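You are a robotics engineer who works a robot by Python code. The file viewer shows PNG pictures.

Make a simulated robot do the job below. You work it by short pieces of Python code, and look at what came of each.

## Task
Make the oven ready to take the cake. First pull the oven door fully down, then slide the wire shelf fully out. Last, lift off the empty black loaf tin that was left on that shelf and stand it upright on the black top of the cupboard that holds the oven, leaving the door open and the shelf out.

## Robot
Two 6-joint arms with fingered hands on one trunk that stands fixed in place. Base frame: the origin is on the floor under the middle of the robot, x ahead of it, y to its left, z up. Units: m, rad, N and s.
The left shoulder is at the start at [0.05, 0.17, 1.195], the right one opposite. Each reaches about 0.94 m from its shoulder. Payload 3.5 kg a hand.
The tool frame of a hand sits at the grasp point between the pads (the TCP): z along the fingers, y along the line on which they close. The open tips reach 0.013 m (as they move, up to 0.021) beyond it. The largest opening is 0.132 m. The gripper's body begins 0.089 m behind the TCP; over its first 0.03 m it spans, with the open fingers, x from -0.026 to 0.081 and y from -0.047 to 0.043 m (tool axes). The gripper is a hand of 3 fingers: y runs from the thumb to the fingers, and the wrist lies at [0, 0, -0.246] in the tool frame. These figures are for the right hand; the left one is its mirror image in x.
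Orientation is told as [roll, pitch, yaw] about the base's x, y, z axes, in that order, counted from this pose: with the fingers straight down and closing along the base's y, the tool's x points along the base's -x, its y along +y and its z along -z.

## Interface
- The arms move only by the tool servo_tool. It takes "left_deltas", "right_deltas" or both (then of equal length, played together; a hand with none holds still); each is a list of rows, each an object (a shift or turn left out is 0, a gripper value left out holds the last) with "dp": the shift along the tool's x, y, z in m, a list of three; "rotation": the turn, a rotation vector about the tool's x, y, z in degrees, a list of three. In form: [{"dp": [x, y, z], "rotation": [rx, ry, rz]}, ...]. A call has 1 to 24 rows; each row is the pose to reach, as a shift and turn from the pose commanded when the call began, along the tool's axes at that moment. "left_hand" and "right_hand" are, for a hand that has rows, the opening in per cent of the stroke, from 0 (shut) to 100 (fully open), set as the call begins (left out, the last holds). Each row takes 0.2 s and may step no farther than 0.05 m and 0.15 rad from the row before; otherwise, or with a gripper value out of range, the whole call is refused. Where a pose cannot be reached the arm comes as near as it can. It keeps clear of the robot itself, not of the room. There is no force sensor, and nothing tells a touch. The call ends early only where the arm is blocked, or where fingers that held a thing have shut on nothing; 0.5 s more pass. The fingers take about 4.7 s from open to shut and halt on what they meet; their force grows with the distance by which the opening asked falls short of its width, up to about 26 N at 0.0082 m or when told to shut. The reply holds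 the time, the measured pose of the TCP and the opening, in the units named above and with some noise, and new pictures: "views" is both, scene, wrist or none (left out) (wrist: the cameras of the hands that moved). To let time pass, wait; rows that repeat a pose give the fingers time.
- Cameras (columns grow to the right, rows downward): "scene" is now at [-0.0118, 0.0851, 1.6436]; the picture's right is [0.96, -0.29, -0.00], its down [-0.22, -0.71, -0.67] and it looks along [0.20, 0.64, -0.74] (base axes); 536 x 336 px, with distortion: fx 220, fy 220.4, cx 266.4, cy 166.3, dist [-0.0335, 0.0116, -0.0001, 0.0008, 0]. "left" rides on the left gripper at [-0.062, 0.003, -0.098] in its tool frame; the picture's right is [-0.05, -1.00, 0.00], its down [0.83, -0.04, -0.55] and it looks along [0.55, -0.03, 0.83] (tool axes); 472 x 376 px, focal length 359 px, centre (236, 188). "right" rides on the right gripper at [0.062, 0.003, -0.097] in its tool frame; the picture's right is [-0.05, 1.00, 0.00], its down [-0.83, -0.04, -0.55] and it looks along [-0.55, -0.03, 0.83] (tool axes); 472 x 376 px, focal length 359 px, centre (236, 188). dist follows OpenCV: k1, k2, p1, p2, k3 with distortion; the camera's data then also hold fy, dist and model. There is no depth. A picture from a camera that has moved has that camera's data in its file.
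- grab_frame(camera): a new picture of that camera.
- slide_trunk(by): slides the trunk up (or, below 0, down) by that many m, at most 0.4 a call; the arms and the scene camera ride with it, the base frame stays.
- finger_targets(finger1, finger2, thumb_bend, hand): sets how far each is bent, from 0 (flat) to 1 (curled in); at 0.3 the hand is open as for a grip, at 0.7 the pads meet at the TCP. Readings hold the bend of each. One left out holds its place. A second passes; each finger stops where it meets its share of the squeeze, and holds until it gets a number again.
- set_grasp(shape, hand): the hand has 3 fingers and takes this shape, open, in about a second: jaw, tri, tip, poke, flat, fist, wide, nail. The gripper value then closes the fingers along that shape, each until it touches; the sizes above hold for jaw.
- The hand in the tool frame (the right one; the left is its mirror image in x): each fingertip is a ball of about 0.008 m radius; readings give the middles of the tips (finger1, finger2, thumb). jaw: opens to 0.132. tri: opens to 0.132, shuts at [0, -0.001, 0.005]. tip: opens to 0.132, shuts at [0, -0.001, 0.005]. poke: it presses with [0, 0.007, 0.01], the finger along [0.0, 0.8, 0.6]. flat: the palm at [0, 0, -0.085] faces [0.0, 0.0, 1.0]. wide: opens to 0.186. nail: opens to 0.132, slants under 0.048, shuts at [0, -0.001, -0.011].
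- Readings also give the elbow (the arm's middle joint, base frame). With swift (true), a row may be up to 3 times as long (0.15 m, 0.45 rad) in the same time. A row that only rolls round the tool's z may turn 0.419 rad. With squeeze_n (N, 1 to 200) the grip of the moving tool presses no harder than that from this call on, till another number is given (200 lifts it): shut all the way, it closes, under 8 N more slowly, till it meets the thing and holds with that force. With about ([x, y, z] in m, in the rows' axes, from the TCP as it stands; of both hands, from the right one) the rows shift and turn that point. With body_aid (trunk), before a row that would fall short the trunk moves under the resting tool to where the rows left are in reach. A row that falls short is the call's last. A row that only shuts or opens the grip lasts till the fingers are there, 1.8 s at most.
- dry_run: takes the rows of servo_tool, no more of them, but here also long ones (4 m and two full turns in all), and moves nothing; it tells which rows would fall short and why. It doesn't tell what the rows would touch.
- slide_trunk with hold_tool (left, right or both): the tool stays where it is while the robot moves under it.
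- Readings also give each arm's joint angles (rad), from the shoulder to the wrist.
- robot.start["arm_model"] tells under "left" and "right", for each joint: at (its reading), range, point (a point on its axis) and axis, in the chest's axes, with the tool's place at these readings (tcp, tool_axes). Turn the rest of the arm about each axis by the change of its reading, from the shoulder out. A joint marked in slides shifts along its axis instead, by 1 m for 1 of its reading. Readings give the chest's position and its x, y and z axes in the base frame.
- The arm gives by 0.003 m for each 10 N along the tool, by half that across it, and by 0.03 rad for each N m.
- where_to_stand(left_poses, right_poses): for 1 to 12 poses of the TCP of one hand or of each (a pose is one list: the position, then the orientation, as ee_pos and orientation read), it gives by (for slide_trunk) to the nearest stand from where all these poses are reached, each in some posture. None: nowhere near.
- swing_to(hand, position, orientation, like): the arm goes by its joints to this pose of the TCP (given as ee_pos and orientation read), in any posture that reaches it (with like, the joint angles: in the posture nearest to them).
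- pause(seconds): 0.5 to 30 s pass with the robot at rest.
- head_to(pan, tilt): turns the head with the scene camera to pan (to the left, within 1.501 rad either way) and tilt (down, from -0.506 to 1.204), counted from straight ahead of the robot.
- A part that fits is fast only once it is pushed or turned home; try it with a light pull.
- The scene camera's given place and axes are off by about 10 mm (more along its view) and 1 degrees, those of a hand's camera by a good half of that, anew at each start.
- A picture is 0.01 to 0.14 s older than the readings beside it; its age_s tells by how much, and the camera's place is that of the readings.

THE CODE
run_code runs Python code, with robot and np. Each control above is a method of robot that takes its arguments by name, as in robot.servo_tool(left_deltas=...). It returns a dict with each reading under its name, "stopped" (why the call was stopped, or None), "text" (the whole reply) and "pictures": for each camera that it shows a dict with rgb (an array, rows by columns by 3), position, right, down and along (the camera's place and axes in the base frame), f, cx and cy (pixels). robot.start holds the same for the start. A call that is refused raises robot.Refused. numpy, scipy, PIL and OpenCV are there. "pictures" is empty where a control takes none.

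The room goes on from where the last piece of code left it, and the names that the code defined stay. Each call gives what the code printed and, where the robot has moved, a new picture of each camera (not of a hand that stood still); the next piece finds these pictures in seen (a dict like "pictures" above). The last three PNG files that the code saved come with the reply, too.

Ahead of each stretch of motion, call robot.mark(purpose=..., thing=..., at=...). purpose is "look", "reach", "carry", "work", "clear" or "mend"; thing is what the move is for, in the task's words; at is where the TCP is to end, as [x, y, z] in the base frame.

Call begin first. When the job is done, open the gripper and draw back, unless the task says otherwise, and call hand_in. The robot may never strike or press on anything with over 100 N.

Request:
begin()

```text
The code runs in /workdir/runs/start0.
time_s: 0.0
left_ee_pos: [0.6831, 0.1713, 1.1181]
left_orientation: [-0.001, 0.002, 0.0]
left_opening: 0.1319
left_shape: jaw
left_bend: [0.3, 0.3, 0.3]
left_fingertips: [[-0.0114, 0.0736, 0.0051], [0.0123, 0.0741, 0.0051], [0.0003, -0.0753, 0.0038]]
left_joint angles: [0.0, 1.834, 0.0, 0.234, 0.0, -1.834, 1.571]
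left_elbow: [0.5873, 0.1723, 1.3426]
right_ee_pos: [0.6833, -0.1705, 1.0797]
right_orientation: [0.003, 0.001, 0.001]
right_opening: 0.1319
right_shape: jaw
right_bend: [0.3, 0.3, 0.3]
right_fingertips: [[0.0123, 0.0746, 0.0044], [-0.0116, 0.0731, 0.0054], [0.0006, -0.0744, 0.0042]]
right_joint angles: [0.002, 1.777, 0.0, 0.225, 0.003, -1.775, -1.571]
right_elbow: [0.5861, -0.1679, 1.3084]
trunk travel left (down, up): [-0.68, 0.03]
chest position: [0.0009, 0.0001, 1.1955]
chest axes: [[1.0, 0.0, -0.0012], [0.0, 1.0, 0.0], [0.0012, 0.0, 1.0]]
head pan, tilt: [1.272, 0.836]
at 0 s; pictures: scene, right, left
```

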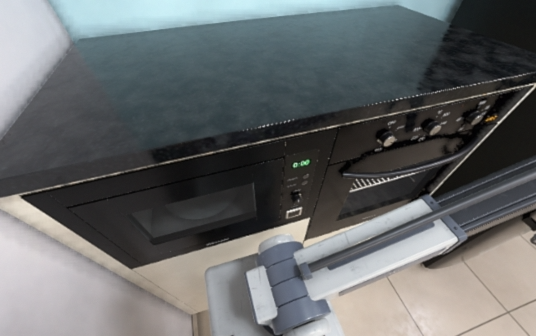

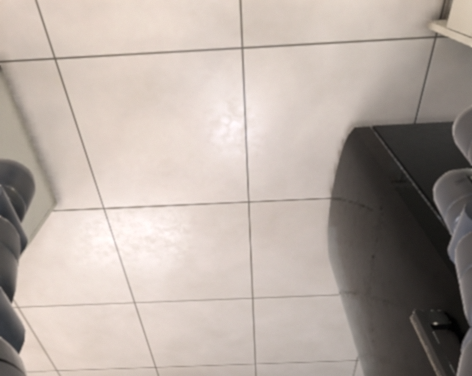

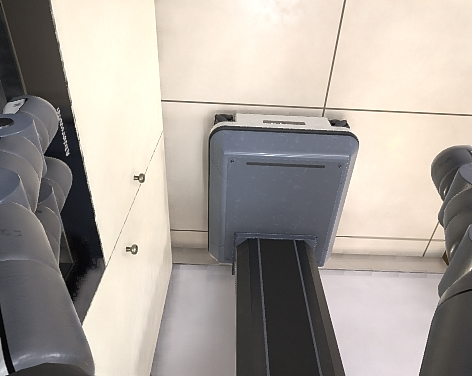

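```python
import json, cv2
from PIL import Image
s=robot.start
for k,v in s.items():
    if k not in('pictures','text'): print(k,v)
for c,p in s['pictures'].items():
    print(c,{k:v for k,v in p.items() if k!='rgb'})
def big(p,name,sc=3,crop=None):
    im=p['rgb'] if isinstance(p,dict) else p
    if crop: im=im[crop[1]:crop[3],crop[0]:crop[2]]
    Image.fromarray(cv2.resize(np.ascontiguousarray(im),None,fx=sc,fy=sc,interpolation=cv2.INTER_CUBIC)).save(name)
big(s['pictures']['scene'],'a.png')
print([m for m in dir(robot) if not m.startswith('_')])
```

```text
stopped None
time_s 0.0
left_ee_pos [0.6831, 0.1713, 1.1181]
left_orientation [-0.001, 0.002, 0.0]
left_opening 0.1319
left_shape jaw
left_bend [0.3, 0.3, 0.3]
left_fingertips [[-0.0114, 0.0736, 0.0051], [0.0123, 0.0741, 0.0051], [0.0003, -0.0753, 0.0038]]
left_joint angles [0.0, 1.834, 0.0, 0.234, 0.0, -1.834, 1.571]
left_elbow [0.5873, 0.1723, 1.3426]
right_ee_pos [0.6833, -0.1705, 1.0797]
right_orientation [0.003, 0.001, 0.001]
right_opening 0.1319
right_shape jaw
right_bend [0.3, 0.3, 0.3]
right_fingertips [[0.0123, 0.0746, 0.0044], [-0.0116, 0.0731, 0.0054], [0.0006, -0.0744, 0.0042]]
right_joint angles [0.002, 1.777, 0.0, 0.225, 0.003, -1.775, -1.571]
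right_elbow [0.5861, -0.1679, 1.3084]
trunk travel left (down, up) [-0.68, 0.03]
chest position [0.0009, 0.0001, 1.1955]
chest axes [[1.0, 0.0, -0.0012], [0.0, 1.0, 0.0], [0.0012, 0.0, 1.0]]
head pan, tilt [1.272, 0.836]
arm_model {'left': {'at': [0.0, 1.83399, 0.0, 0.23457, -0.00017, -1.83382, 1.5708], 'range': [[-1.8675, 1.8675], [0.66323, 2.40855], [0.0, 0.0], [0.0, 0.27925], [-2.86234, 2.86234], [-2.00713, 2.00713], [-3.00197, 3.00197]], 'point': [[0.0487, 0.17, -0.1292], [0.0486, 0.17, 0.0008], [0.3381, 0.17, 0.0792], [0.5839, 0.17, 0.1458], [0.5839, 0.17, 0.1458], [0.6804, 0.17, 0.1719], [0.6805, 0.17, 0.1069]], 'axis': [[-0.0012, 0.0, 1.0], [0.0, -1.0, 0.0], [0.0, 0.0, 0.0], [0.9652, 0.0, 0.2614], [-0.9652, 0.0, -0.2614], [0.0, -1.0, -0.0001], [-0.0015, -0.0001, 1.0]], 'slides': [False, False, False, True, False, False, False], 'tcp': [0.6808, 0.17, -0.0744], 'tool_axes': [[-1.0, 0.0, -0.0015], [0.0, 1.0, 0.0001], [0.0015, 0.0001, -1.0]]}, 'right': {'at': [0.00105, 1.77605, 0.0, 0.2255, 0.00297, -1.77517, -1.57132], 'range': [[-1.8675, 1.8675], [0.66323, 2.40855], [0.0, 0.0], [0.0, 0.27925], [-2.86234, 2.86234], [-2.00713, 2.00713], [-3.00197, 3.00197]], 'point': [[0.0487, -0.17, -0.1292], [0.0486, -0.17, 0.0008], [0.3422, -0.1704, 0.0623], [0.5825, -0.1706, 0.1126], [0.5825, -0.1706, 0.1126], [0.6803, -0.1707, 0.1331], [0.6805, -0.1705, 0.0681]], 'axis': [[0.0012, 0.0, -1.0], [-0.0011, -1.0, 0.0], [0.0, 0.0, 0.0], [0.9788, -0.0011, 0.205], [0.9788, -0.0011, 0.205], [-0.0005, -1.0, -0.0029], [0.0021, 0.0029, -1.0]], 'slides': [False, False, False, True, False, False, False], 'tcp': [0.6809, -0.17, -0.1132], 'tool_axes': [[-1.0, 0.0, -0.0021], [0.0, 1.0, 0.0029], [0.0021, 0.0029, -1.0]]}}
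scene {'position': array([-0.0118,  0.0851,  1.6436]), 'right': array([ 0.9557, -0.2943, -0.0012]), 'down': array([-0.219 , -0.7086, -0.6708]), 'along': array([ 0.1966,  0.6413, -0.7417]), 'f': 220.0, 'cx': 266.4, 'cy': 166.3, 'fy': 220.4, 'dist': array([-0.0335,  0.0116, -0.0001,  0.0008,  0.    ]), 'model': 'radial', 'age_s': 0.042}
right {'position': array([ 0.6212, -0.1665,  1.1767]), 'right': array([0.0517, 0.9986, 0.0024]), 'down': array([ 0.8307, -0.0443,  0.555 ]), 'along': array([ 0.5544, -0.0267, -0.8319]), 'f': 358.7, 'cx': 236.0, 'cy': 188.0, 'age_s': 0.05}
left {'position': array([0.7467, 0.1738, 1.2141]), 'right': array([ 5.120e-02, -9.987e-01, -9.000e-04]), 'down': array([-0.8301, -0.0431,  0.5559]), 'along': array([-0.5553, -0.0277, -0.8312]), 'f': 358.7, 'cx': 236.0, 'cy': 188.0, 'age_s': 0.024}
['Refused', 'start']
at 0 s; pictures: a.png
```

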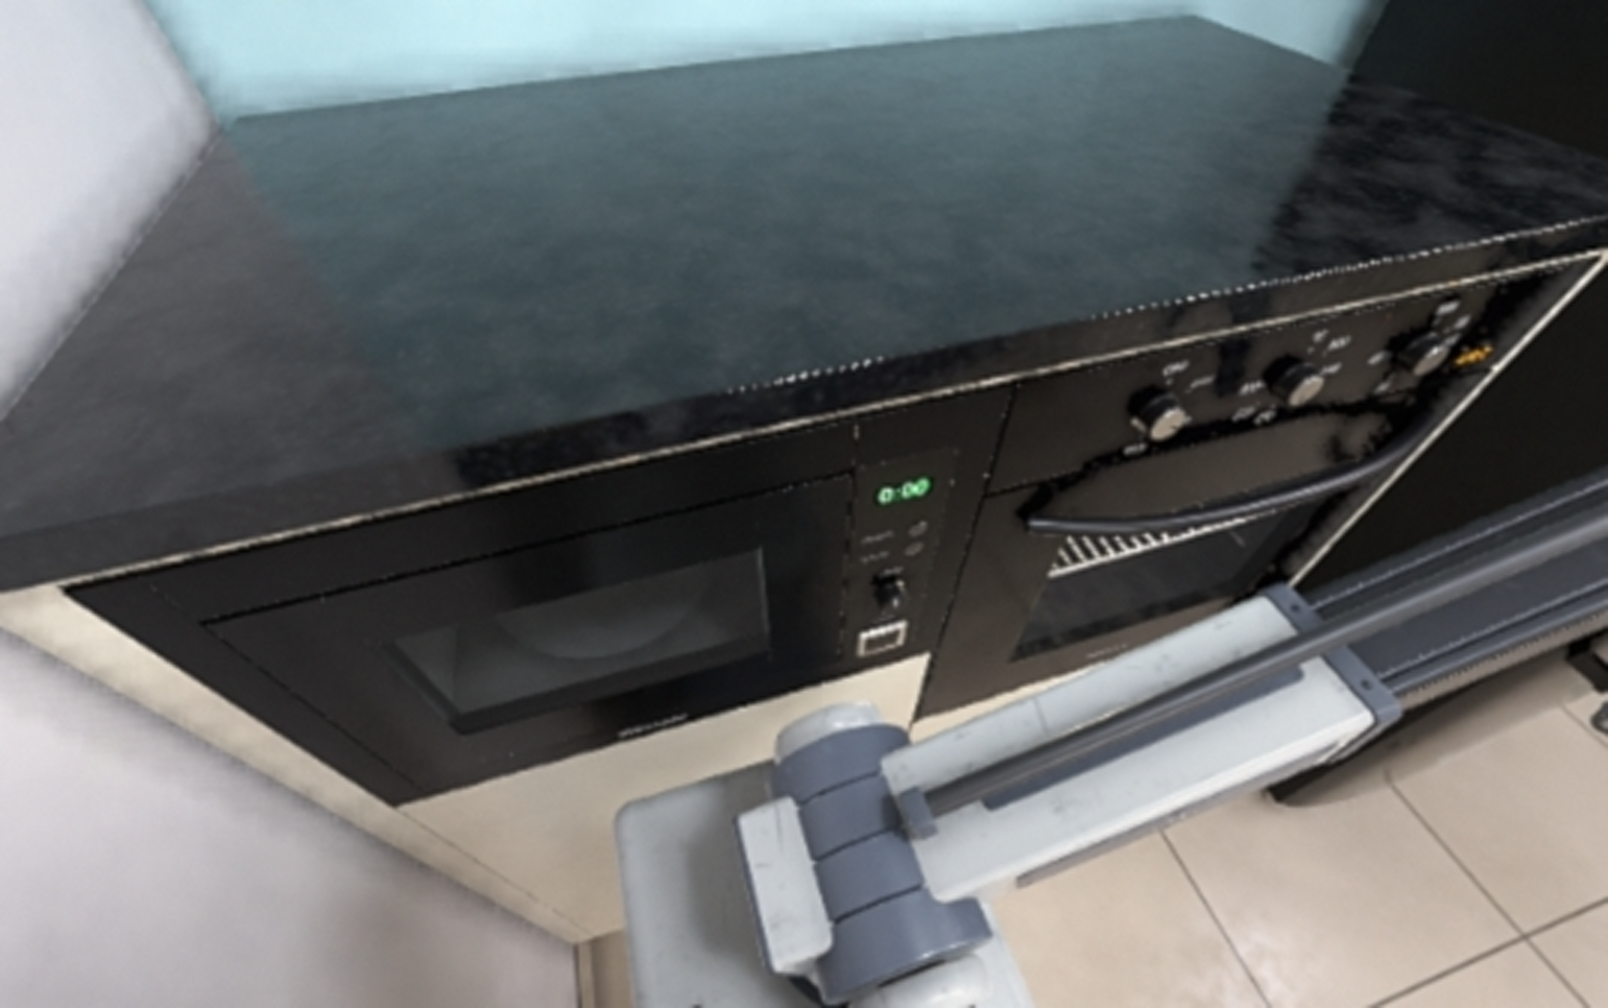

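```python
P0=s['pictures']
robot.mark(purpose="look",thing="oven",at=[0.683,0.171,1.118])
r=robot.head_to(pan=0.55,tilt=0.7)
P1=r['pictures']['scene']
print({k:v for k,v in P1.items() if k!='rgb'})
big(P1,'a.png')
big(P0['left'],'b.png',2)
```

```text
{'position': array([0.0442, 0.0505, 1.6561]), 'right': array([ 5.237e-01, -8.519e-01, -6.000e-04]), 'down': array([-0.5496, -0.3373, -0.7643]), 'along': array([ 0.6509,  0.4006, -0.6449]), 'f': 220.0, 'cx': 266.4, 'cy': 166.3, 'fy': 220.4, 'dist': array([-0.0335,  0.0116, -0.0001,  0.0008,  0.    ]), 'model': 'radial', 'age_s': 0.023}
at 1 s; pictures: scene, a.png, b.png
```

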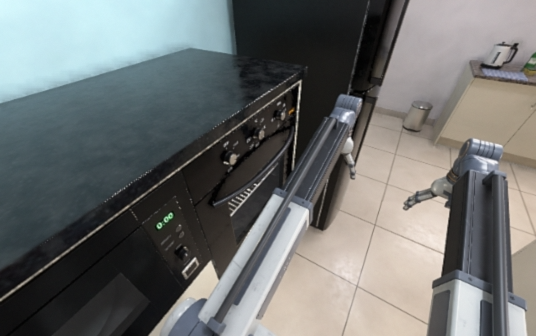

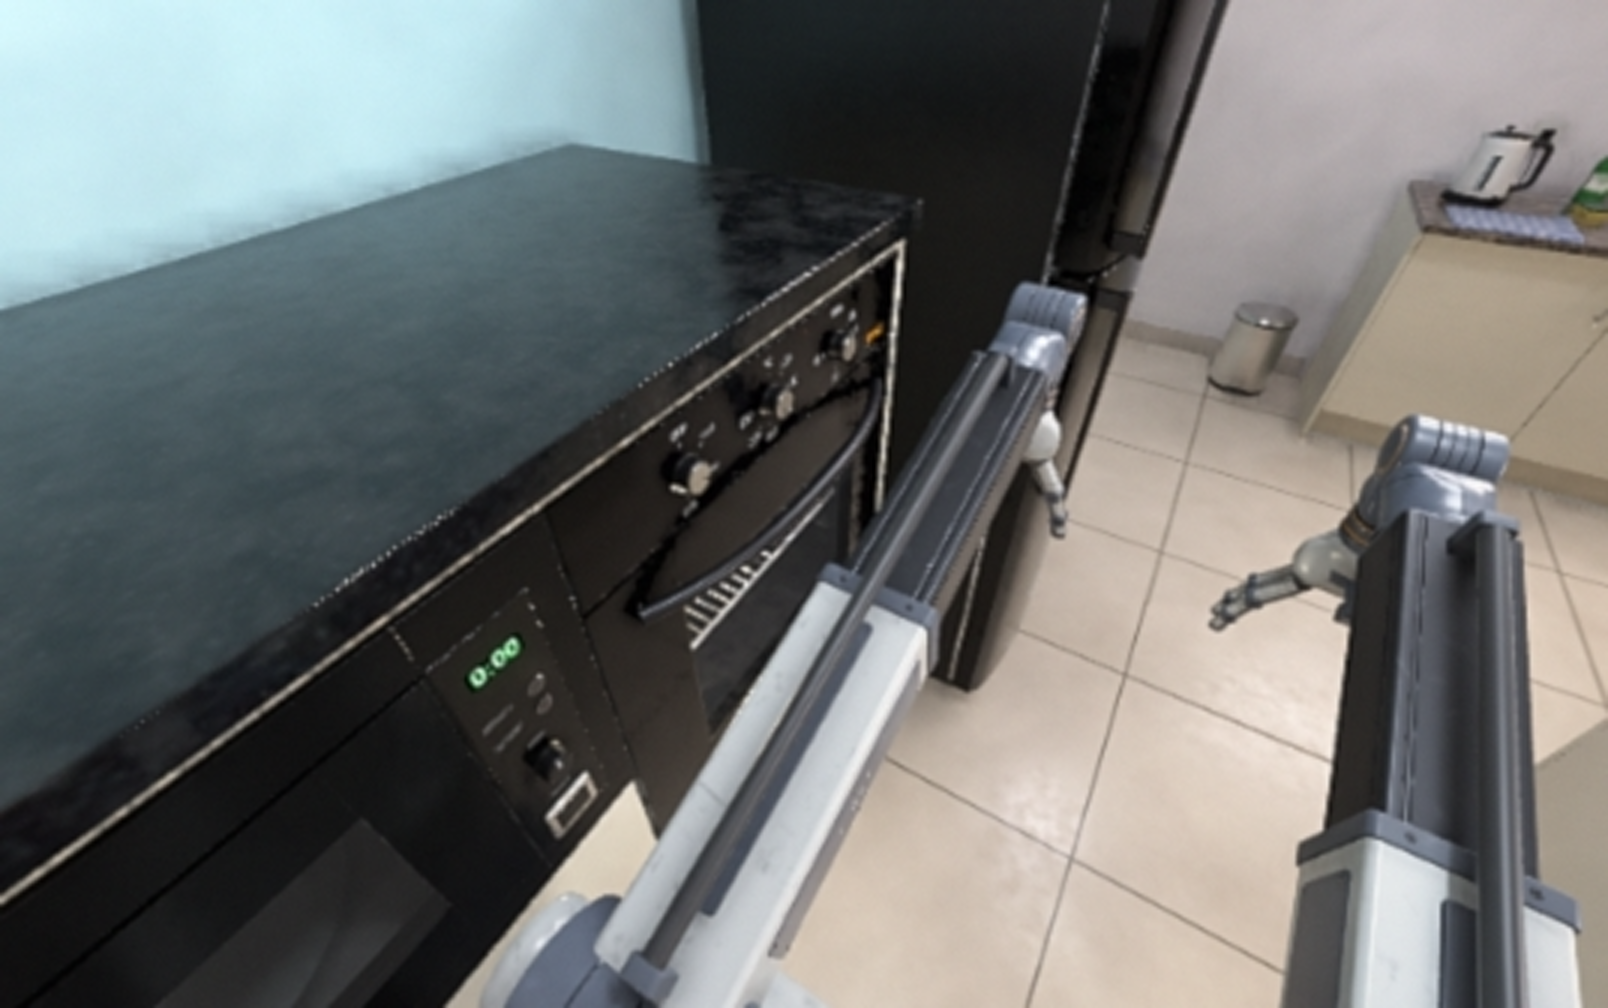

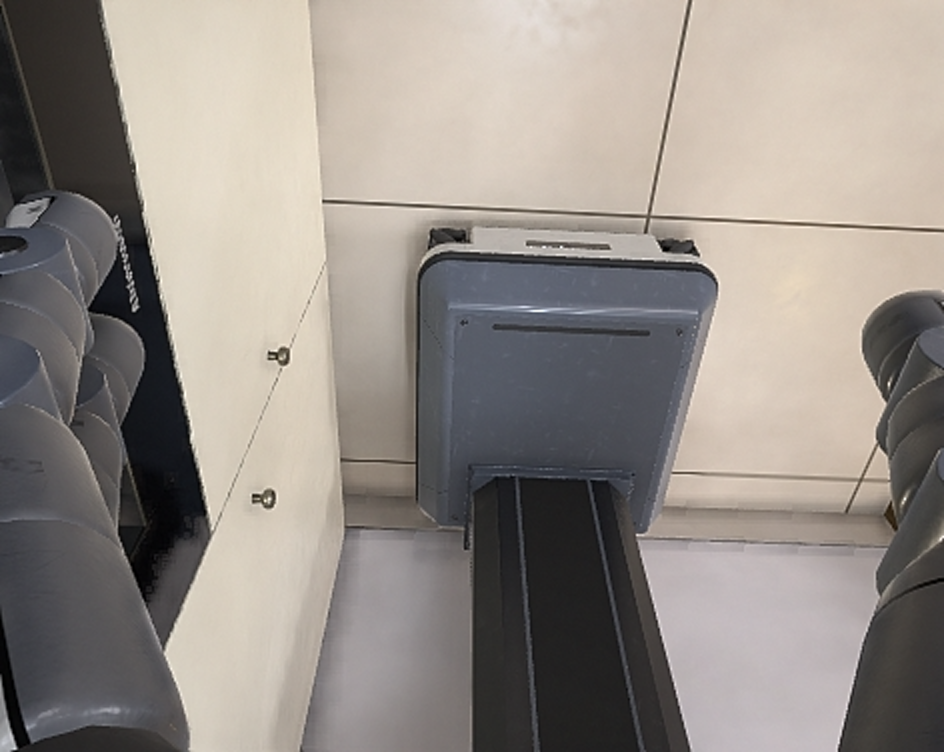

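```python
from scipy.spatial.transform import Rotation as Rot
np.set_printoptions(precision=4,suppress=True,linewidth=160)
def ray(p,u,v):
    if 'dist' in p:
        K=np.array([[p['f'],0,p['cx']],[0,p['fy'],p['cy']],[0,0,1]])
        x,y=cv2.undistortPoints(np.array([[[u,v]]],float),K,np.array(p['dist']))[0,0]
    else: x,y=(u-p['cx'])/p['f'],(v-p['cy'])/p['f']
    d=np.array(p['along'])+x*np.array(p['right'])+y*np.array(p['down'])
    return np.array(p['position']),d/np.linalg.norm(d)
def proj(p,X):
    X=np.atleast_2d(X)-np.array(p['position'])
    c=np.stack([X@p['right'],X@p['down'],X@p['along']],1)
    K=np.array([[p['f'],0,p['cx']],[0,p.get('fy',p['f']),p['cy']],[0,0,1]])
    return cv2.projectPoints(c,np.zeros(3),np.zeros(3),K,np.array(p.get('dist',np.zeros(5))))[0][:,0]
def tri(*obs):
    A=np.zeros((3,3));b=np.zeros(3);L=[]
    for p,u,v in obs:
        o,d=ray(p,u,v);M=np.eye(3)-np.outer(d,d);A+=M;b+=M@o;L.append((o,M))
    X=np.linalg.solve(A,b)
    return X,np.array([np.linalg.norm(M@(X-o)) for o,M in L])
def hit(p,u,v,ax,val):
    o,d=ray(p,u,v);return o+d*(val-o[ax])/d[ax]
def S(u,v,sc=3,o=(0,0)): return ((u+.5)/sc-.5+o[0],(v+.5)/sc-.5+o[1])
S0=P0['scene'];L0=P0['left']
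print('oven bl',tri((S0,*S(914,722)),(L0,*S(211,531,2))))
print('floor corner',tri((S0,*S(578,944)),(L0,*S(343,526,2))))
print('logo',tri((S0,*S(1107,653)),(L0,*S(127,268,2))))
for n,a,b in [('knob1',(1167,422),(699,478)),('knob2',(1305,387),(785,403)),('knob3',(1433,358),(849,345)),('handleL',(1030,522),(643,612)),('0:00',(903,490),(496,662)),('backcorner',(1192,15),(573,143)),('mw br',(929,654),(634,782)),('button',(882,637),(571,805)),('orange',(1473,355),(876,333)),('oventl',(1018,385),(548,510))]:
    print(n,tri((S0,*S(*a)),(P1,*S(*b))))
for uv in [(309,0),(323,200),(341,460)]: print(hit(L0,*S(*uv,2),2,0))
def gam(p,g=0.5): return (255*(p['rgb']/255.)**g).astype(np.uint8)
big(gam(S0),'a.png',6,(290,70,536,260))
big(gam(P1),'b.png',6,(160,60,400,290))
```

```text
oven bl (array([0.2523, 0.3984, 0.75  ]), array([0.0102, 0.0102]))
floor corner (array([-0.3627,  0.3991,  0.1406]), array([0.0095, 0.0095]))
logo (array([0.5405, 0.392 , 0.801 ]), array([0.0095, 0.0095]))
knob1 (array([0.4307, 0.4094, 1.2532]), array([0.0046, 0.0046]))
knob2 (array([0.6108, 0.4236, 1.2403]), array([0.0049, 0.0049]))
knob3 (array([0.7613, 0.417 , 1.2506]), array([0.0027, 0.0027]))
handleL (array([0.35  , 0.4392, 1.1114]), array([0.0035, 0.0035]))
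0:00 (array([0.1871, 0.4283, 1.2218]), array([0.0047, 0.0047]))
backcorner (array([1.0083, 1.1611, 1.3768]), array([0.0064, 0.0064]))
mw br (array([0.279 , 0.4473, 0.8511]), array([0.006, 0.006]))
button (array([0.1858, 0.4174, 0.9912]), array([0.0059, 0.0059]))
orange (array([0.9188, 0.4525, 1.1952]), array([0.0047, 0.0047]))
oventl (array([0.276 , 0.4317, 1.3144]), array([0.0034, 0.0034]))
[0.6047 0.4144 0.    ]
[0.2929 0.4134 0.    ]
[-0.301  0.412  0.   ]
at 1 s; pictures: a.png, b.png
```

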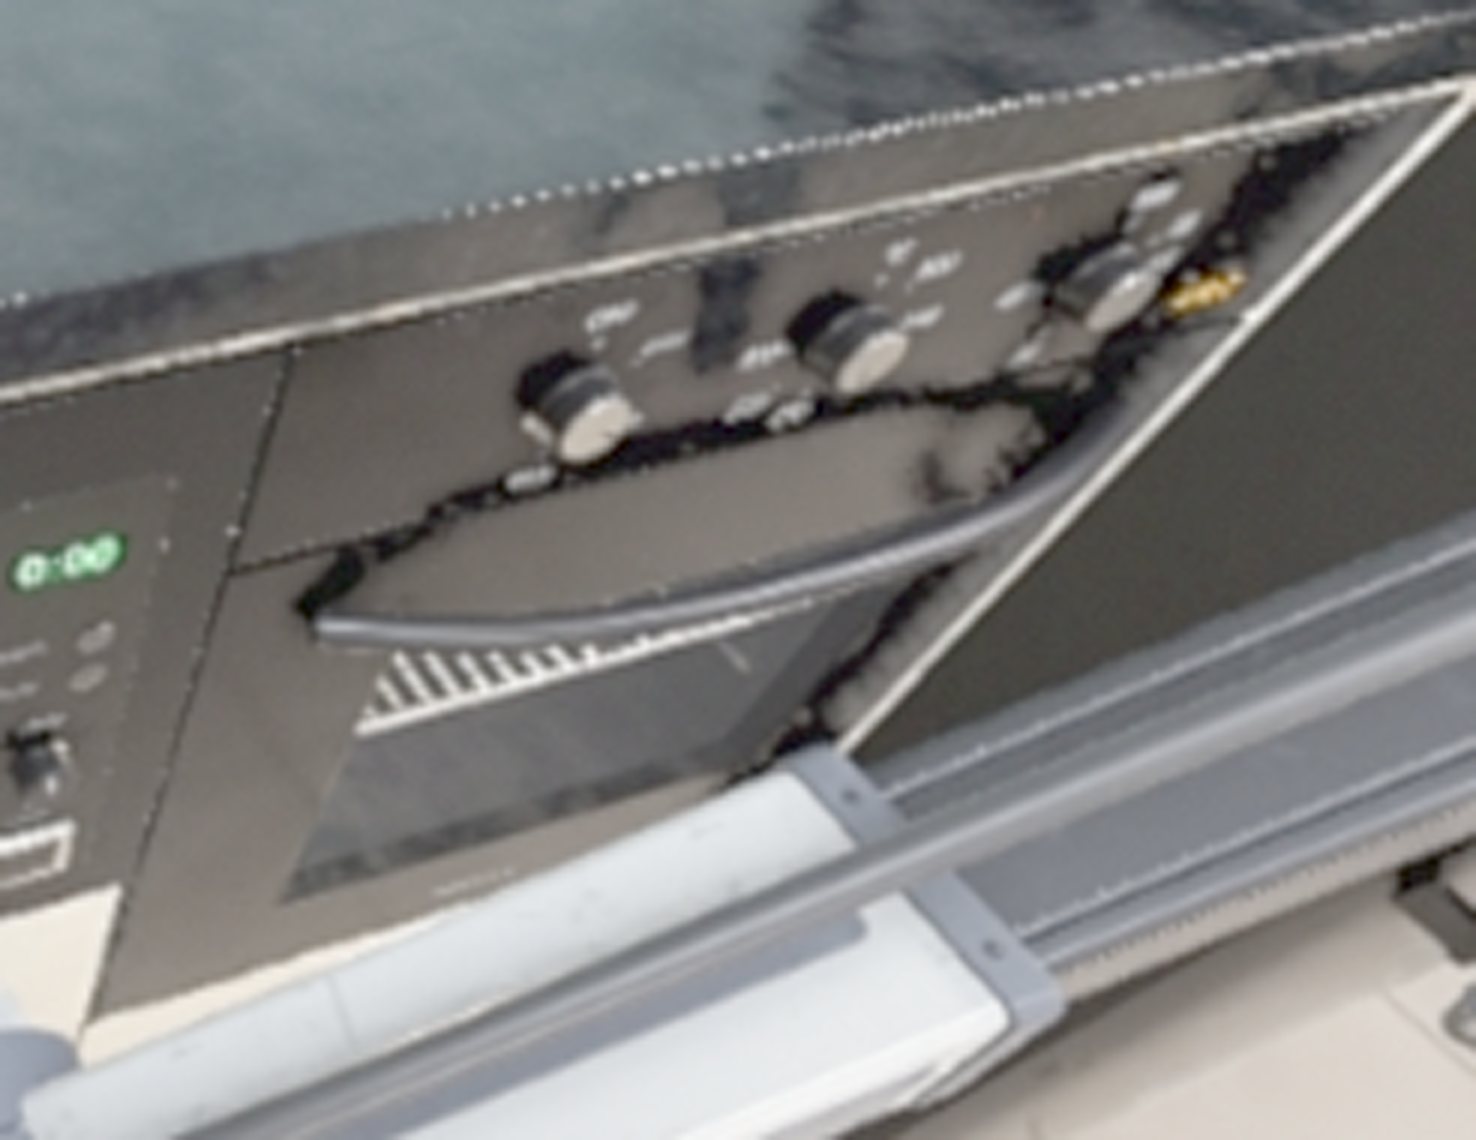

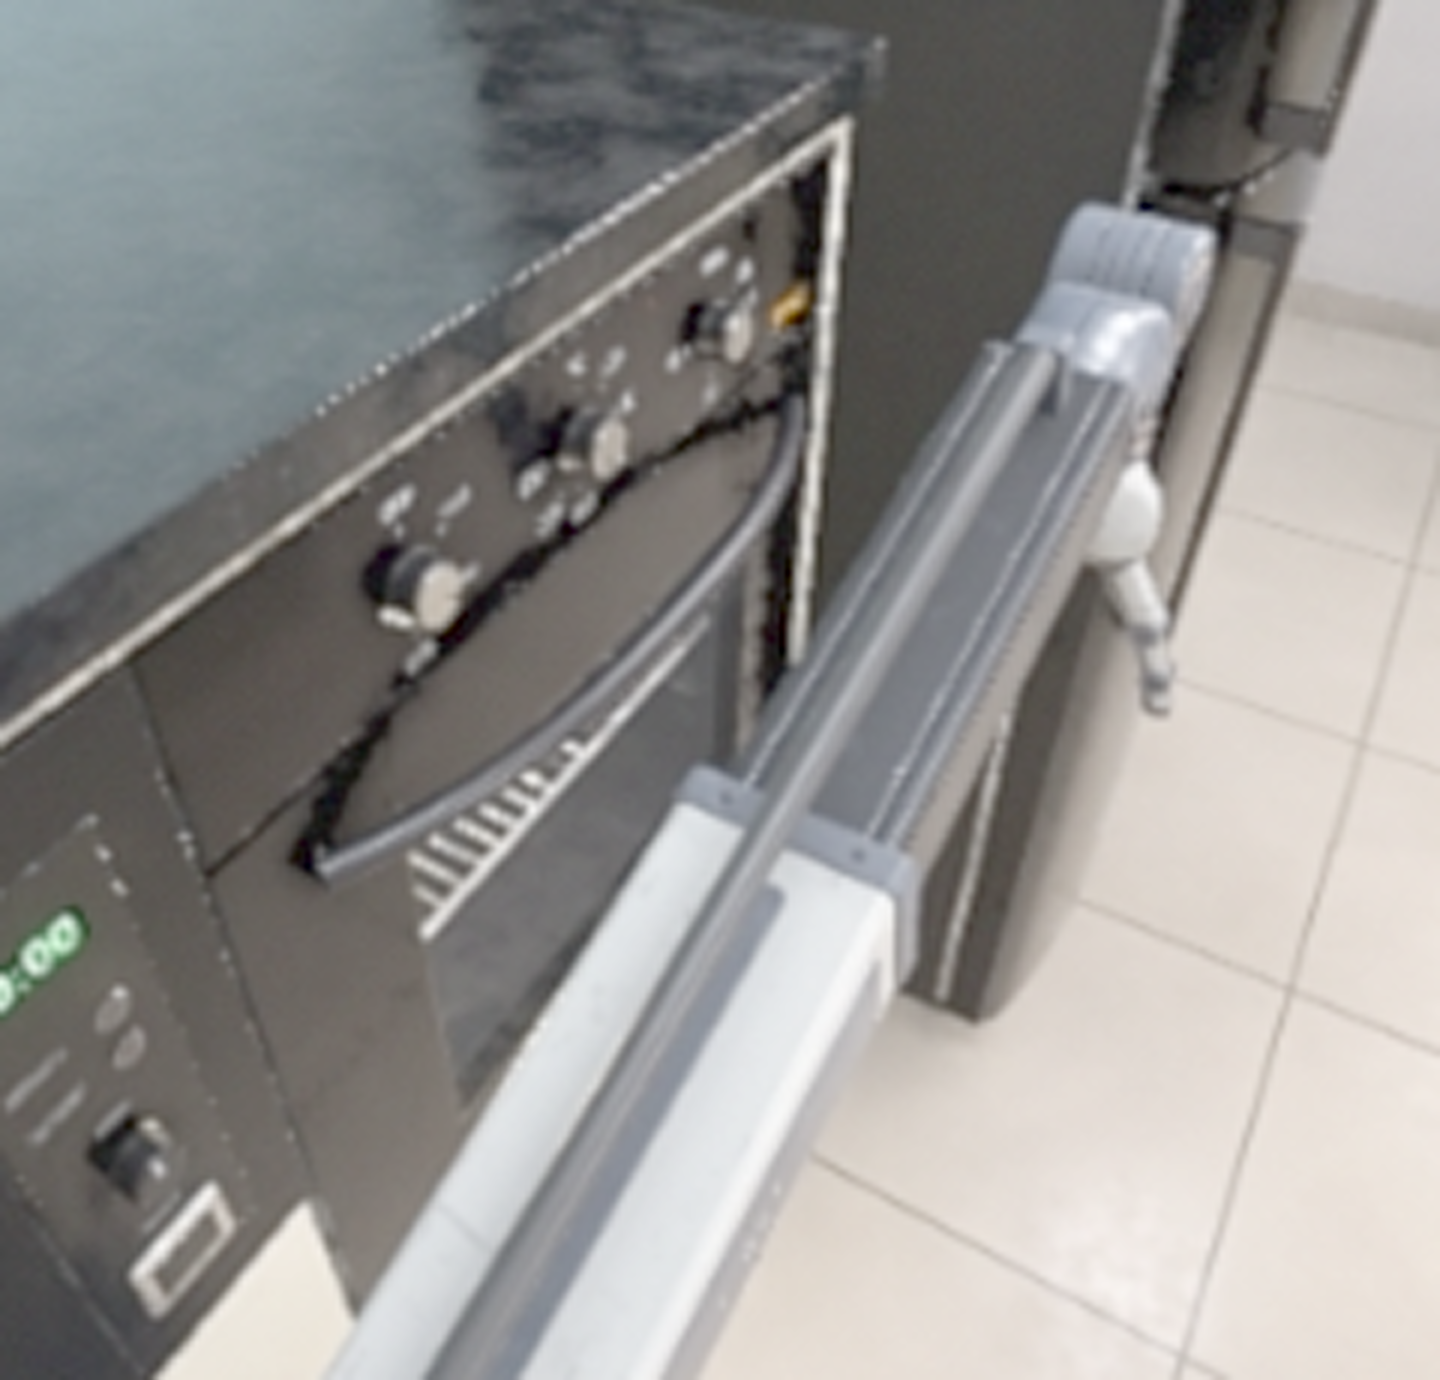

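```python
for Y in (0.385,0.40):
  print('Y',Y)
  for n,a in [('tl',(295,347)),('doorTL',(230,575)),('bl',(92,1025)),('tr',(1462,95)),('doorTR',(1240,316)),('hL',(305,605)),('hL2',(322,625)),('hR',(1120,405)),('winBL',(283,903)),('logo',(475,880)),('winBR',(735,765))]:
    print(n,hit(S0,*S(*a,6,(290,70)),1,Y))
  for n,a in [('tl',(135,660)),('doorTL',(212,875)),('tr',(835,140)),('hL',(305,855)),('hL2',(322,868)),('hR',(795,395)),('topcorner',(880,40)),('topedge',(325,405))]:
    print(' P1',n,hit(P1,*S(*a,6,(160,60)),1,Y))
  print('L',hit(L0,*S(211,531,2),1,Y),hit(L0,*S(105,10,2),1,Y),hit(L0,*S(127,268,2),1,Y))
for Z in (1.14,1.16):
  print(Z)
  for a in [(322,625),(450,635),(600,622),(750,592),(900,550),(1020,500),(1080,455),(1115,410)]: print(hit(S0,*S(*a,6,(290,70)),2,Z))
  for a in [(322,868),(450,800),(600,680),(700,590),(770,500),(795,430)]: print('P1',hit(P1,*S(*a,6,(160,60)),2,Z))
print('fridge',hit(P1,*S(968,690),2,0),hit(P1,*S(935,678),2,0),hit(P0['right'],352,127,2,0),hit(P0['right'],450,123,2,0),hit(P0['right'],330,220,2,0))
print('cup corner',hit(P0['right'],432,28,2,0),hit(P0['right'],450,38,2,0),hit(P0['right'],445,18,2,0))
print('right thing',hit(P0['right'],55,208,2,0),hit(P0['right'],0,70,2,0))
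```

```text
Y 0.385
tl [0.2349 0.385  1.3645]
doorTL [0.2366 0.385  1.2488]
bl [0.237  0.385  0.8143]
tr [0.7964 0.385  1.3718]
doorTR [0.7894 0.385  1.2585]
hL [0.2803 0.385  1.2155]
hL2 [0.2939 0.385  1.1974]
hR [0.7568 0.385  1.2098]
winBL [0.3498 0.385  0.9148]
logo [0.5101 0.385  0.8574]
winBR [0.6909 0.385  0.9134]
 P1 tl [0.2479 0.385  1.3529]
 P1 doorTL [0.2506 0.385  1.2338]
 P1 tr [0.822 0.385 1.362]
 P1 hL [0.2981 0.385  1.1992]
 P1 hL2 [0.3056 0.385  1.1827]
 P1 hR [0.793  0.385  1.1935]
 P1 topcorner [0.8794 0.385  1.4086]
 P1 topedge [0.3575 0.385  1.4006]
L [0.2606 0.385  0.7549] [0.681  0.385  0.7487] [0.538  0.385  0.7939]
Y 0.4
tl [0.2472 0.4    1.3505]
doorTL [0.249  0.4    1.2291]
bl [0.2495 0.4    0.7728]
tr [0.8369 0.4    1.3582]
doorTR [0.8295 0.4    1.2393]
hL [0.2949 0.4    1.1941]
hL2 [0.3092 0.4    1.1751]
hR [0.7953 0.4    1.1881]
winBL [0.3679 0.4    0.8783]
logo [0.5362 0.4    0.8181]
winBR [0.7261 0.4    0.8769]
 P1 tl [0.257  0.4    1.3393]
 P1 doorTL [0.2599 0.4    1.2149]
 P1 tr [0.8568 0.4    1.3488]
 P1 hL [0.3095 0.4    1.1788]
 P1 hL2 [0.3173 0.4    1.1615]
 P1 hR [0.8266 0.4    1.1727]
 P1 topcorner [0.9168 0.4    1.3975]
 P1 topedge [0.3715 0.4    1.3891]
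L [0.2261 0.4    0.7222] [0.6763 0.4    0.7157] [0.5231 0.4    0.764 ]
1.14
[0.3332 0.4236 1.14  ]
[0.3912 0.3988 1.14  ]
[0.469  0.3835 1.14  ]
[0.5572 0.3773 1.14  ]
[0.6568 0.3778 1.14  ]
[0.7522 0.3882 1.14  ]
[0.8177 0.4065 1.14  ]
[0.8734 0.4307 1.14  ]
P1 [0.3292 0.4152 1.14  ]
P1 [0.4002 0.3888 1.14  ]
P1 [0.5219 0.3727 1.14  ]
P1 [0.6268 0.365  1.14  ]
P1 [0.7403 0.3737 1.14  ]
P1 [0.8328 0.4004 1.14  ]
1.16
[0.3195 0.4102 1.16  ]
[0.3752 0.3864 1.16  ]
[0.4499 0.3717 1.16  ]
[0.5346 0.3657 1.16  ]
[0.6302 0.3662 1.16  ]
[0.7219 0.3761 1.16  ]
[0.7848 0.3938 1.16  ]
[0.8383 0.4169 1.16  ]
P1 [0.3182 0.401  1.16  ]
P1 [0.3864 0.3757 1.16  ]
P1 [0.5034 0.3602 1.16  ]
P1 [0.6043 0.3528 1.16  ]
P1 [0.7133 0.3611 1.16  ]
P1 [0.8022 0.3868 1.16  ]
fridge [1.2414 0.2145 0.    ] [1.2297 0.3129 0.    ] [1.1677 0.2197 0.    ] [1.1706 0.5629 0.    ] [1.5876 0.1813 0.    ]
cup corner [0.8527 0.4215 0.    ] [ 0.8846  0.4842 -0.    ] [0.8265 0.4535 0.    ]
right thing [ 1.4641 -0.9485  0.    ] [ 0.9074 -0.9414  0.    ]
at 1 s; pictures: none, as the robot has not moved
```

```python
def Rm(o): return Rot.from_euler('xyz',o).as_matrix()@np.diag([-1.,1,-1])
def ori(R): return Rot.from_matrix(R@np.diag([-1.,1,-1])).as_euler('xyz')
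def Rx(a): return Rot.from_euler('x',a,degrees=True).as_matrix()
def Ry(a): return Rot.from_euler('y',a,degrees=True).as_matrix()
def Rz(a): return Rot.from_euler('z',a,degrees=True).as_matrix()
R0=np.diag([-1.,1,-1])
def ik(h,p,R,zs):
    sh=np.array([0.05,0.17 if h=='left' else -0.17,zs]);w=p-0.246*R[:,2];d=w-sh;L=np.linalg.norm(d);a=d/L
    yaw=np.degrees(np.arctan2(a[1],a[0]));el=np.degrees(np.arcsin(a[2]))
    A=Rz(yaw)@Ry(-el); z=A.T@R[:,2]
    j6=np.degrees(np.arccos(np.clip(z[0],-1,1))); j5=np.degrees(np.arctan2(z[1],-z[2]))
    B=A@Rx(j5)@Ry(j6); y=B.T@R[:,1]; j7=np.degrees(np.arctan2(y[2],y[1]))
    return np.array([yaw,el,L,j5,j6,j7])
print(ik('left',np.array(s['left_ee_pos']),Rm(s['left_orientation']),1.195))
# arm tube size
print(hit(P1,*S(828,567),2,1.31),hit(P1,*S(932,610),2,1.31),hit(S0,*S(1280,587),2,1.31),hit(S0,*S(1395,700),2,1.31))
print(tri((P1,*S(841,578)),(S0,*S(1295,608))),tri((P1,*S(909,607)),(S0,*S(1367,684))))
print('shelf',[hit(S0,*S(360,728,6,(290,70)),1,y) for y in(0.43,0.45,0.47)])
H=np.array([0.55,0.41,0.76]);G=np.array([0.55,0.35,1.17])
for zs in (1.0,1.03,1.06):
  print(zs)
  for th in (0,30,60,90):
    p=H+Rx(th)@(G-H);R=Rx(50+th*68/90)@R0
    print(th,p,ik('right',p,R,zs))
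  for yaw in (0,-10,-20,-30):
    a=Rz(yaw)@Ry(-46)@[1,0,0];sh=np.array([.05,.17,zs])
    print(' left yaw',yaw,min(np.linalg.norm(np.cross(np.array([.245,.41,.76])+Rx(t)@[0,0,.47]-sh,a)) for t in range(90)))
# fingertips in scene cam
for h in('left','right'):
    T=np.array(s[h+'_ee_pos'])+np.array(s[h+'_fingertips'])@Rm(s[h+'_orientation']).T
    print(h,(proj(P1,T)+.5)*3)
big(gam(P1,0.8),'a.png',10,(330,140,450,230))
```

```text
[  0.1398  14.9433   0.6558  -0.059  105.058    0.1245]
[0.3398 0.2088 1.31  ] [0.3417 0.1284 1.31  ] [0.3375 0.2173 1.31  ] [0.3418 0.1385 1.31  ]
(array([0.3567, 0.2079, 1.2867]), array([0.0026, 0.0026])) (array([0.361 , 0.153 , 1.2827]), array([0.003, 0.003]))
shelf [array([0.3981, 0.43  , 1.0172]), array([0.4218, 0.45  , 0.9809]), array([0.4456, 0.47  , 0.9445])]
1.0
0 [0.55 0.35 1.17] [33.5486 28.6756  0.6838 39.7698 86.3889 42.8907]
30 [0.55   0.153  1.0851] [10.0052 17.323   0.5318 70.4511 86.0082 19.5398]
60 [0.55   0.0249 0.913 ] [ -5.7112 -12.3289   0.5144  94.0214  96.6985 -11.8273]
90 [0.55 0.   0.7 ] [ -5.3933 -39.601    0.6518 109.3576 111.297  -34.5819]
 left yaw 0 0.024633995598253158
 left yaw -10 0.03768203522694857
 left yaw -20 0.05422515609002933
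 left yaw -30 0.07325884643152031
1.03
0 [0.55 0.35 1.17] [33.5486 26.424   0.6699 39.8827 84.6595 41.4442]
30 [0.55   0.153  1.0851] [10.0052 14.1881  0.5237 70.6846 84.965  16.5743]
60 [0.55   0.0249 0.913 ] [ -5.7112 -15.5501   0.5216  93.6377  96.9137 -15.0641]
90 [0.55 0.   0.7 ] [ -5.3933 -41.5742   0.6713 108.6181 111.9391 -36.5889]
 left yaw 0 0.04398336573875326
 left yaw -10 0.0558298955311533
 left yaw -20 0.07069179253873988
 left yaw -30 0.08777710106838778
1.06
0 [0.55 0.35 1.17] [33.5486 24.0809  0.6571 40.0473 82.8636 39.9303]
30 [0.55   0.153  1.0851] [10.0052 10.9641  0.5172 70.9813 83.9063 13.5147]
60 [0.55   0.0249 0.913 ] [ -5.7112 -18.6736   0.5304  93.2543  97.1015 -18.2054]
90 [0.55 0.   0.7 ] [ -5.3933 -43.4338   0.6916 107.8963 112.5217 -38.4967]
 left yaw 0 0.06341925028124602
 left yaw -10 0.07412007450540799
 left yaw -20 0.08726969242615432
 left yaw -30 0.10250072041723783
left [[ 936.4423  494.3438]
 [ 928.8111  504.3612]
 [1049.1853  540.5137]]
right [[1209.6023  634.645 ]
 [1213.1332  621.3318]
 [1366.4256  686.3413]]
at 1 s; pictures: a.png
```

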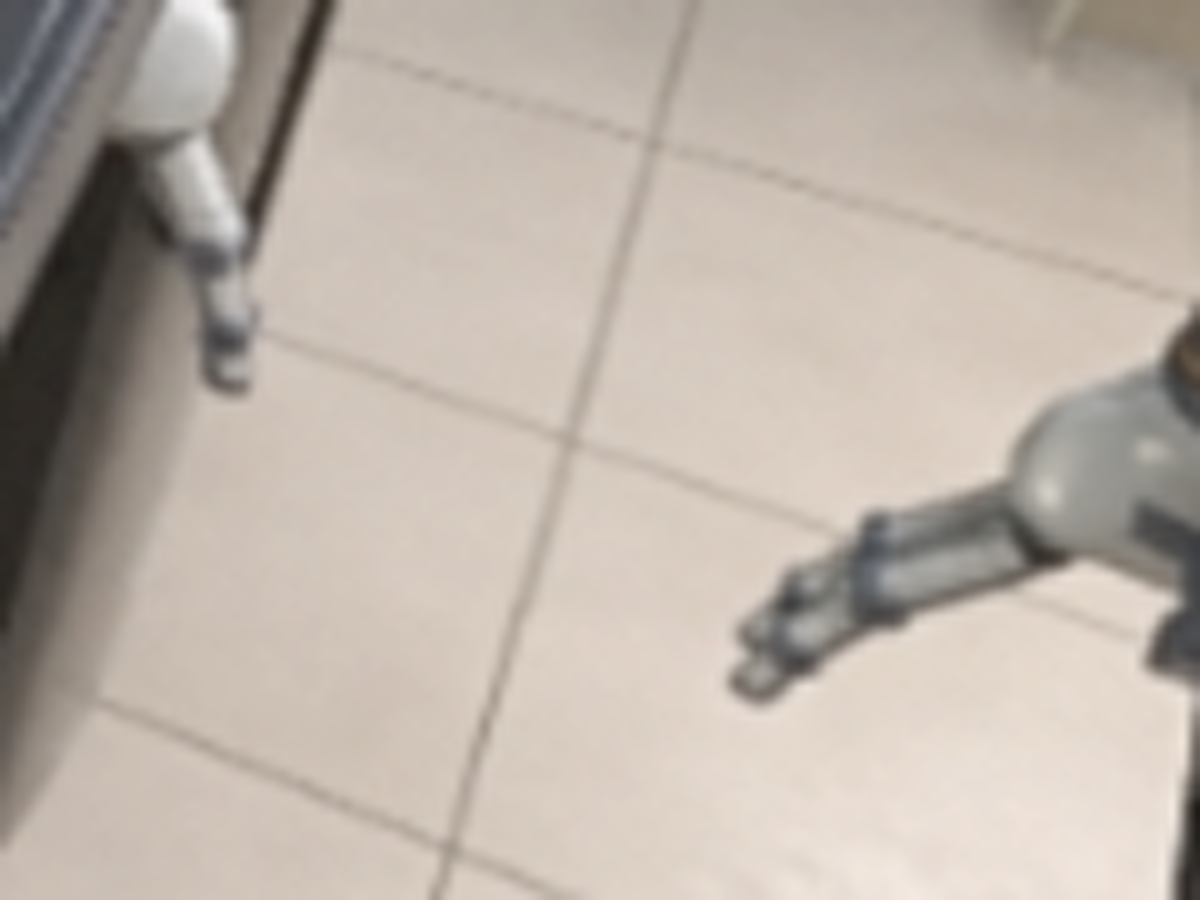

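```python
from scipy.optimize import least_squares
def corr(p,c):
    q=dict(p);M=np.stack([p['right'],p['down'],p['along']],1)
    q['position']=np.array(p['position'])+M@c[:3];M2=M@Rot.from_rotvec(c[3:6]).as_matrix()
    q['right'],q['down'],q['along']=M2.T;return q
def tips(r,h): return np.array(r[h+'_ee_pos'])+np.array(r[h+'_fingertips'])@Rm(r[h+'_orientation']).T
A=lambda u,v:S(u,v,6,(290,70));B=lambda u,v:S(u,v,6,(160,60))
def res(x):
    cs,cl=x[:6],x[6:12];Y,x0,x1,zb,zd,zt=x[12:18]
    s0,p1,l0=corr(S0,cs),corr(P1,cs),corr(L0,cl);e=[]
    e+=list(cs[:3]/[.006,.006,.01])+list(cs[3:]/.012)+list(cl[:3]/.004)+list(cl[3:]/.007)
    f=lambda p,X,uv,sg=.6:e.extend((proj(p,np.array(X))[0]-uv)/sg)
    f(p1,tips(s,'left')[2],S(229,372,10,(330,140)));f(p1,tips(s,'right')[0],S(755,678,10,(330,140)))
    f(s0,[x0,Y,zt],A(295,347));f(p1,[x0,Y,zt],B(135,660));f(s0,[x0,Y,zd],A(230,575));f(p1,[x0,Y,zd],B(212,875))
    f(s0,[x0,Y,zb],A(92,1025));f(l0,[x0,Y,zb],S(211,531,2),1);f(s0,[x1,Y,zt],A(1462,95));f(p1,[x1,Y,zt],B(835,140));f(s0,[x1,Y,zd],A(1240,316))
    f(s0,[(x0+x1)/2,Y,x[18]],A(475,880));f(l0,[(x0+x1)/2,Y,x[18]],S(127,266,2),1.5);f(l0,[x[19],Y,zb],S(102,10,2),1)
    for a,b,sg in[((1295,608),(841,578),1),((1367,684),(909,607),-1)]:
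        X=[x[20],.171+sg*x[21],x[22]];f(s0,X,S(*a));f(p1,X,S(*b))
    return np.array(e)
o=least_squares(res,np.r_[np.zeros(12),.4,.25,.85,.75,1.22,1.34,.8,.68,.35,.027,1.29]);print(o.x,o.cost);print(np.sqrt(np.diag(np.linalg.inv(o.jac.T@o.jac))))
CS=o.x[:6];CL=o.x[6:12]
def fk(h,q,zs):
    sh=np.array([0.05,0.17 if h=='left' else -0.17,zs]);A_=Rz(q[0])@Ry(-q[1]);w=sh+A_[:,0]*q[2]
    C=A_@Rx(q[3])@Ry(q[4])@Rx(q[5]);z=C[:,0];y=C[:,1];R=np.stack([np.cross(y,z),y,z],1)
    return w+.246*z,R
def pose(r,h): return np.array(r[h+'_ee_pos']),Rm(r[h+'_orientation'])
def rows(p0,R0_,path):
    return [{'dp':(R0_.T@(p-p0)).tolist(),'rotation':Rot.from_matrix(R0_.T@R).as_rotvec(degrees=True).tolist()} for p,R in path]
def ss(t,a=0,b=1):
    t=np.clip((t-a)/(b-a),0,1);return t*t*(3-2*t)
def body(h,p,R,zs,op=.075):
    sh=np.array([0.05,0.17 if h=='left' else -0.17,zs]);w=p-.246*R[:,2]
    P=[(sh+(w-sh)*t,.055) for t in np.linspace(.15,1,14)]+[(p-R[:,2]*d,.048) for d in(.21,.17,.13,.1)]
    P+=[(p+R@[0,y*op,0],.02) for y in(-1,1)]+[(p+R@[0,y*(op+.04)/2,-.045],.022) for y in(-1,1)]+[(p+R@[.062 if h=='right' else -.062,0,-.105],.025)]
    return np.array([a for a,b in P]),np.array([b for a,b in P])
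def gap(a,b): return (np.linalg.norm(a[0][:,None]-b[0][None],axis=2)-a[1][:,None]-b[1][None]).min()
def steps(p0,R0_,path):
    L=[(p0,R0_)]+path
    return max(np.linalg.norm(a[0]-b[0]) for a,b in zip(L,L[1:])),max(Rot.from_matrix(a[1].T@b[1]).magnitude() for a,b in zip(L,L[1:]))
zs=1.195
ql0=ik('left',*pose(r,'left'),zs);ql1=np.array([-50,45,.47,0,60,0])
Rg=Rx(50)@R0;ppre=G-0.13*Rg[:,2]
pr0,Rr0=pose(r,'right')
LP=[];RP=[]
for t in np.arange(1,25)/24:
    k=np.array([ss(t,.2,1),ss(t,0,.7),ss(t,0,.9),ss(t),ss(t,0,.8),ss(t)])
    LP.append(fk('left',ql0+(ql1-ql0)*k,zs))
    u=ss(t,.15,1);RP.append((pr0+(ppre-pr0)*u,Rx(50*u)@R0))
    print(LP[-1][0],RP[-1][0],round(gap(body('left',*LP[-1],zs),body('right',*RP[-1],zs)),3))
print(steps(*pose(r,'left'),LP),steps(pr0,Rr0,RP))
print(gap(body('left',*fk('left',ql1,1.03),1.03),body('right',ppre,Rg,1.03)),ik('right',ppre,Rg,1.03))
d=robot.dry_run(left_deltas=rows(*pose(r,'left'),LP),right_deltas=rows(pr0,Rr0,RP));print(d['text'])
```

```text
[-0.0034 -0.0041 -0.0082 -0.0173 -0.0114  0.0061 -0.0033 -0.0005 -0.003   0.0009 -0.0043 -0.0033  0.3992  0.2411  0.8294  0.7379  1.2234  1.3473  0.7831
  0.6811  0.321   0.0259  1.3155] 6.93380043347843
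[0.0022 0.0027 0.0023 0.0031 0.0028 0.0017 0.003  0.0039 0.0037 0.006  0.0048 0.0052 0.0025 0.0021 0.0058 0.0068 0.0037 0.0031 0.0062 0.0046 0.0037 0.0006
 0.0047]
[0.684  0.1711 1.1213] [ 0.6832 -0.1709  1.0798] 0.156
[0.6862 0.1711 1.1301] [ 0.6832 -0.1709  1.0798] 0.159
[0.6893 0.1711 1.1442] [ 0.6832 -0.1709  1.0798] 0.163
[0.6929 0.1711 1.1629] [ 0.683  -0.1704  1.08  ] 0.169
[0.6963 0.171  1.1858] [ 0.6814 -0.1652  1.0821] 0.171
[0.6989 0.1648 1.2122] [ 0.6781 -0.1548  1.0864] 0.163
[0.6999 0.1505 1.2415] [ 0.6733 -0.1397  1.0927] 0.149
[0.6984 0.1291 1.2728] [ 0.6673 -0.1206  1.1006] 0.126
[0.6934 0.1019 1.3053] [ 0.6601 -0.098   1.1099] 0.087
[0.6843 0.0703 1.3377] [ 0.6521 -0.0725  1.1204] 0.046
[0.6707 0.0359 1.369 ] [ 0.6433 -0.0448  1.1318] -0.003
[0.6527 0.     1.398 ] [ 0.634  -0.0154  1.1439] -0.045
[ 0.6309 -0.0358  1.4236] [0.6244 0.015  1.1565] -0.023
[ 0.6063 -0.0705  1.4447] [0.6146 0.046  1.1692] 0.008
[ 0.5802 -0.1036  1.4604] [0.6049 0.0768 1.1819] -0.01
[ 0.5538 -0.1346  1.4698] [0.5954 0.1069 1.1944] 0.007
[ 0.5286 -0.1636  1.4722] [0.5863 0.1356 1.2062] 0.04
[ 0.504  -0.1896  1.4713] [0.5778 0.1625 1.2173] 0.068
[ 0.4803 -0.2117  1.4689] [0.5701 0.1869 1.2274] 0.067
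[ 0.4588 -0.2301  1.4657] [0.5634 0.2082 1.2361] 0.061
[ 0.441  -0.2451  1.464 ] [0.5578 0.2258 1.2434] 0.057
[ 0.4278 -0.2568  1.4637] [0.5536 0.2391 1.2489] 0.055
[ 0.4194 -0.2641  1.4637] [0.5509 0.2475 1.2524] 0.054
[ 0.4164 -0.2666  1.4637] [0.55   0.2504 1.2536] 0.053
(np.float64(0.04948261154716916), 0.11912668127242713) (np.float64(0.03485408331724041), 0.06405961353964462)
0.0006463768551398796 [24.8882 34.7019  0.6704 44.3041 95.7909 41.4442]
left hand would fall short: row 12, 13 (row 12: the arm would meet the other arm; short by 0.037 m and 0.087 rad; another posture of the arm reaches the last pose; with body_aid the robot looks for a place from which the rows are in reach)
right hand would fall short: row 12, 13 (row 12: the arm would meet the other arm; short by 0.011 m and 0.017 rad; the last pose is in reach with the trunk moved by -0.2 m; with body_aid the robot looks for a place from which the rows are in reach)
left fingertips at the last pose, as now bent (base frame): [[0.477, -0.227, 1.474], [0.473, -0.222, 1.451], [0.36, -0.319, 1.462]]
right fingertips at the last pose, as now bent (base frame): [[0.537, 0.303, 1.307], [0.561, 0.303, 1.307], [0.549, 0.206, 1.194]]
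at 1 s; pictures: scene
```

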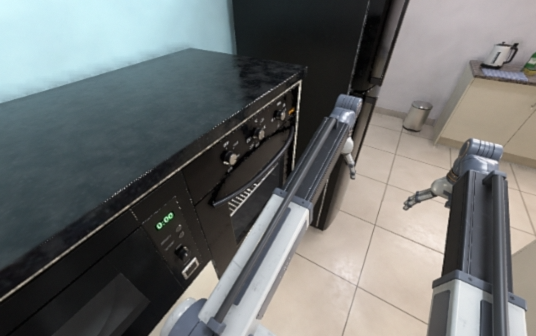

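```python
s0,p1=corr(S0,CS),corr(P1,CS)
print(hit(s0,*A(305,605),1,.399),hit(s0,*A(322,625),1,.392),hit(p1,*B(322,868),1,.392),hit(p1,*B(795,395),1,.395))
for Z in(1.175,1.19):
  print([hit(s0,*A(*a),2,Z) for a in[(600,622),(750,592),(900,550)]],[hit(p1,*B(*a),2,Z) for a in[(600,680),(700,590)]])
H=np.array([0.535,0.41,0.75]);G=np.array([0.535,0.35,1.18])
ql1=np.array([-25,46.5,.47,0,18,0]);ppre=np.array([.535,.24,1.235])
LP=[];RP=[];N=20
for t in np.arange(1,N+1)/N:
    k=np.array([ss(t,.2,1),ss(t,0,.9),ss(t,0,1),ss(t),ss(t,0,1),ss(t)])
    LP.append(fk('left',ql0+(ql1-ql0)*k,zs))
    u=ss(t,.15,1);RP.append((pr0+(ppre-pr0)*u,Rx(50*u)@R0))
    print(LP[-1][0],RP[-1][0],round(gap(body('left',*LP[-1],zs),body('right',*RP[-1],zs)),3))
print(steps(*pose(r,'left'),LP),steps(pr0,Rr0,RP))
for z in(1.06,1.1):
  bl=body('left',*fk('left',ql1,z),z)
  print(z,gap(bl,body('right',ppre,Rg,z)),[round(gap(bl,body('right',H+Rx(t)@(G-H),Rx(50+t*2/3)@R0,z)),3) for t in(0,10,20,40)],
   gap(bl,(np.array([np.array([.24,.41,.75])+Rx(t)@[0,0,.48] for t in range(90)]),np.zeros(90))))
d=robot.dry_run(left_deltas=rows(*pose(r,'left'),LP),right_deltas=rows(pr0,Rr0,RP));print(d['text'])
```

```text
[0.2872 0.399  1.1861] [0.2945 0.392  1.177 ] [0.2922 0.392  1.1802] [0.7872 0.395  1.1799]
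[array([0.4206, 0.3555, 1.175 ]), array([0.5008, 0.3493, 1.175 ]), array([0.5907, 0.3491, 1.175 ])] [array([0.4726, 0.3543, 1.175 ]), array([0.5681, 0.3464, 1.175 ])]
[array([0.4068, 0.347 , 1.19  ]), array([0.4846, 0.3409, 1.19  ]), array([0.5717, 0.3408, 1.19  ])] [array([0.4593, 0.345 , 1.19  ]), array([0.5519, 0.3373, 1.19  ])]
[0.685  0.1711 1.121 ] [ 0.6832 -0.1709  1.0798] 0.156
[0.69   0.1711 1.1291] [ 0.6832 -0.1709  1.0798] 0.158
[0.6976 0.1711 1.1427] [ 0.6832 -0.1709  1.0798] 0.163
[0.7071 0.1712 1.1618] [ 0.6817 -0.1668  1.0813] 0.166
[0.7175 0.1679 1.1866] [ 0.6775 -0.1552  1.0857] 0.161
[0.7273 0.1585 1.2174] [ 0.671  -0.137   1.0926] 0.149
[0.7351 0.1435 1.2539] [ 0.6624 -0.1134  1.1015] 0.137
[0.7392 0.124  1.2953] [ 0.6523 -0.0852  1.1122] 0.117
[0.7381 0.1011 1.3406] [ 0.6408 -0.0535  1.1242] 0.092
[0.7307 0.0763 1.3882] [ 0.6285 -0.0193  1.1371] 0.061
[0.7167 0.0512 1.4363] [0.6156 0.0164 1.1506] 0.043
[0.6965 0.0273 1.4829] [0.6026 0.0527 1.1642] 0.044
[0.6715 0.006  1.5261] [0.5897 0.0884 1.1777] 0.057
[ 0.6435 -0.0121  1.5643] [0.5774 0.1226 1.1906] 0.068
[ 0.6149 -0.0265  1.5962] [0.5659 0.1543 1.2026] 0.084
[ 0.5884 -0.0375  1.621 ] [0.5558 0.1825 1.2133] 0.094
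[ 0.5663 -0.0458  1.6383] [0.5472 0.2061 1.2222] 0.088
[ 0.551  -0.0522  1.6478] [0.5407 0.2243 1.2291] 0.081
[ 0.5423 -0.0566  1.6519] [0.5365 0.2359 1.2335] 0.077
[ 0.5391 -0.0581  1.6533] [0.535 0.24  1.235] 0.075
(np.float64(0.05609701153772278), 0.16348851364727796) (np.float64(0.04085529169628829), 0.07691100815322063)
1.06 0.009191144759876375 [np.float64(0.01), np.float64(0.051), np.float64(0.105), np.float64(0.198)] 0.03610473286979877
1.1 0.030982765378152914 [np.float64(0.027), np.float64(0.068), np.float64(0.12), np.float64(0.202)] 0.05740309012118706
every row is in reach
left fingertips at the last pose, as now bent (base frame): [[0.567, 0.008, 1.667], [0.578, 0.003, 1.646], [0.509, -0.129, 1.656]]
right fingertips at the last pose, as now bent (base frame): [[0.522, 0.292, 1.289], [0.546, 0.292, 1.289], [0.534, 0.196, 1.175]]
at 1 s; pictures: scene
```

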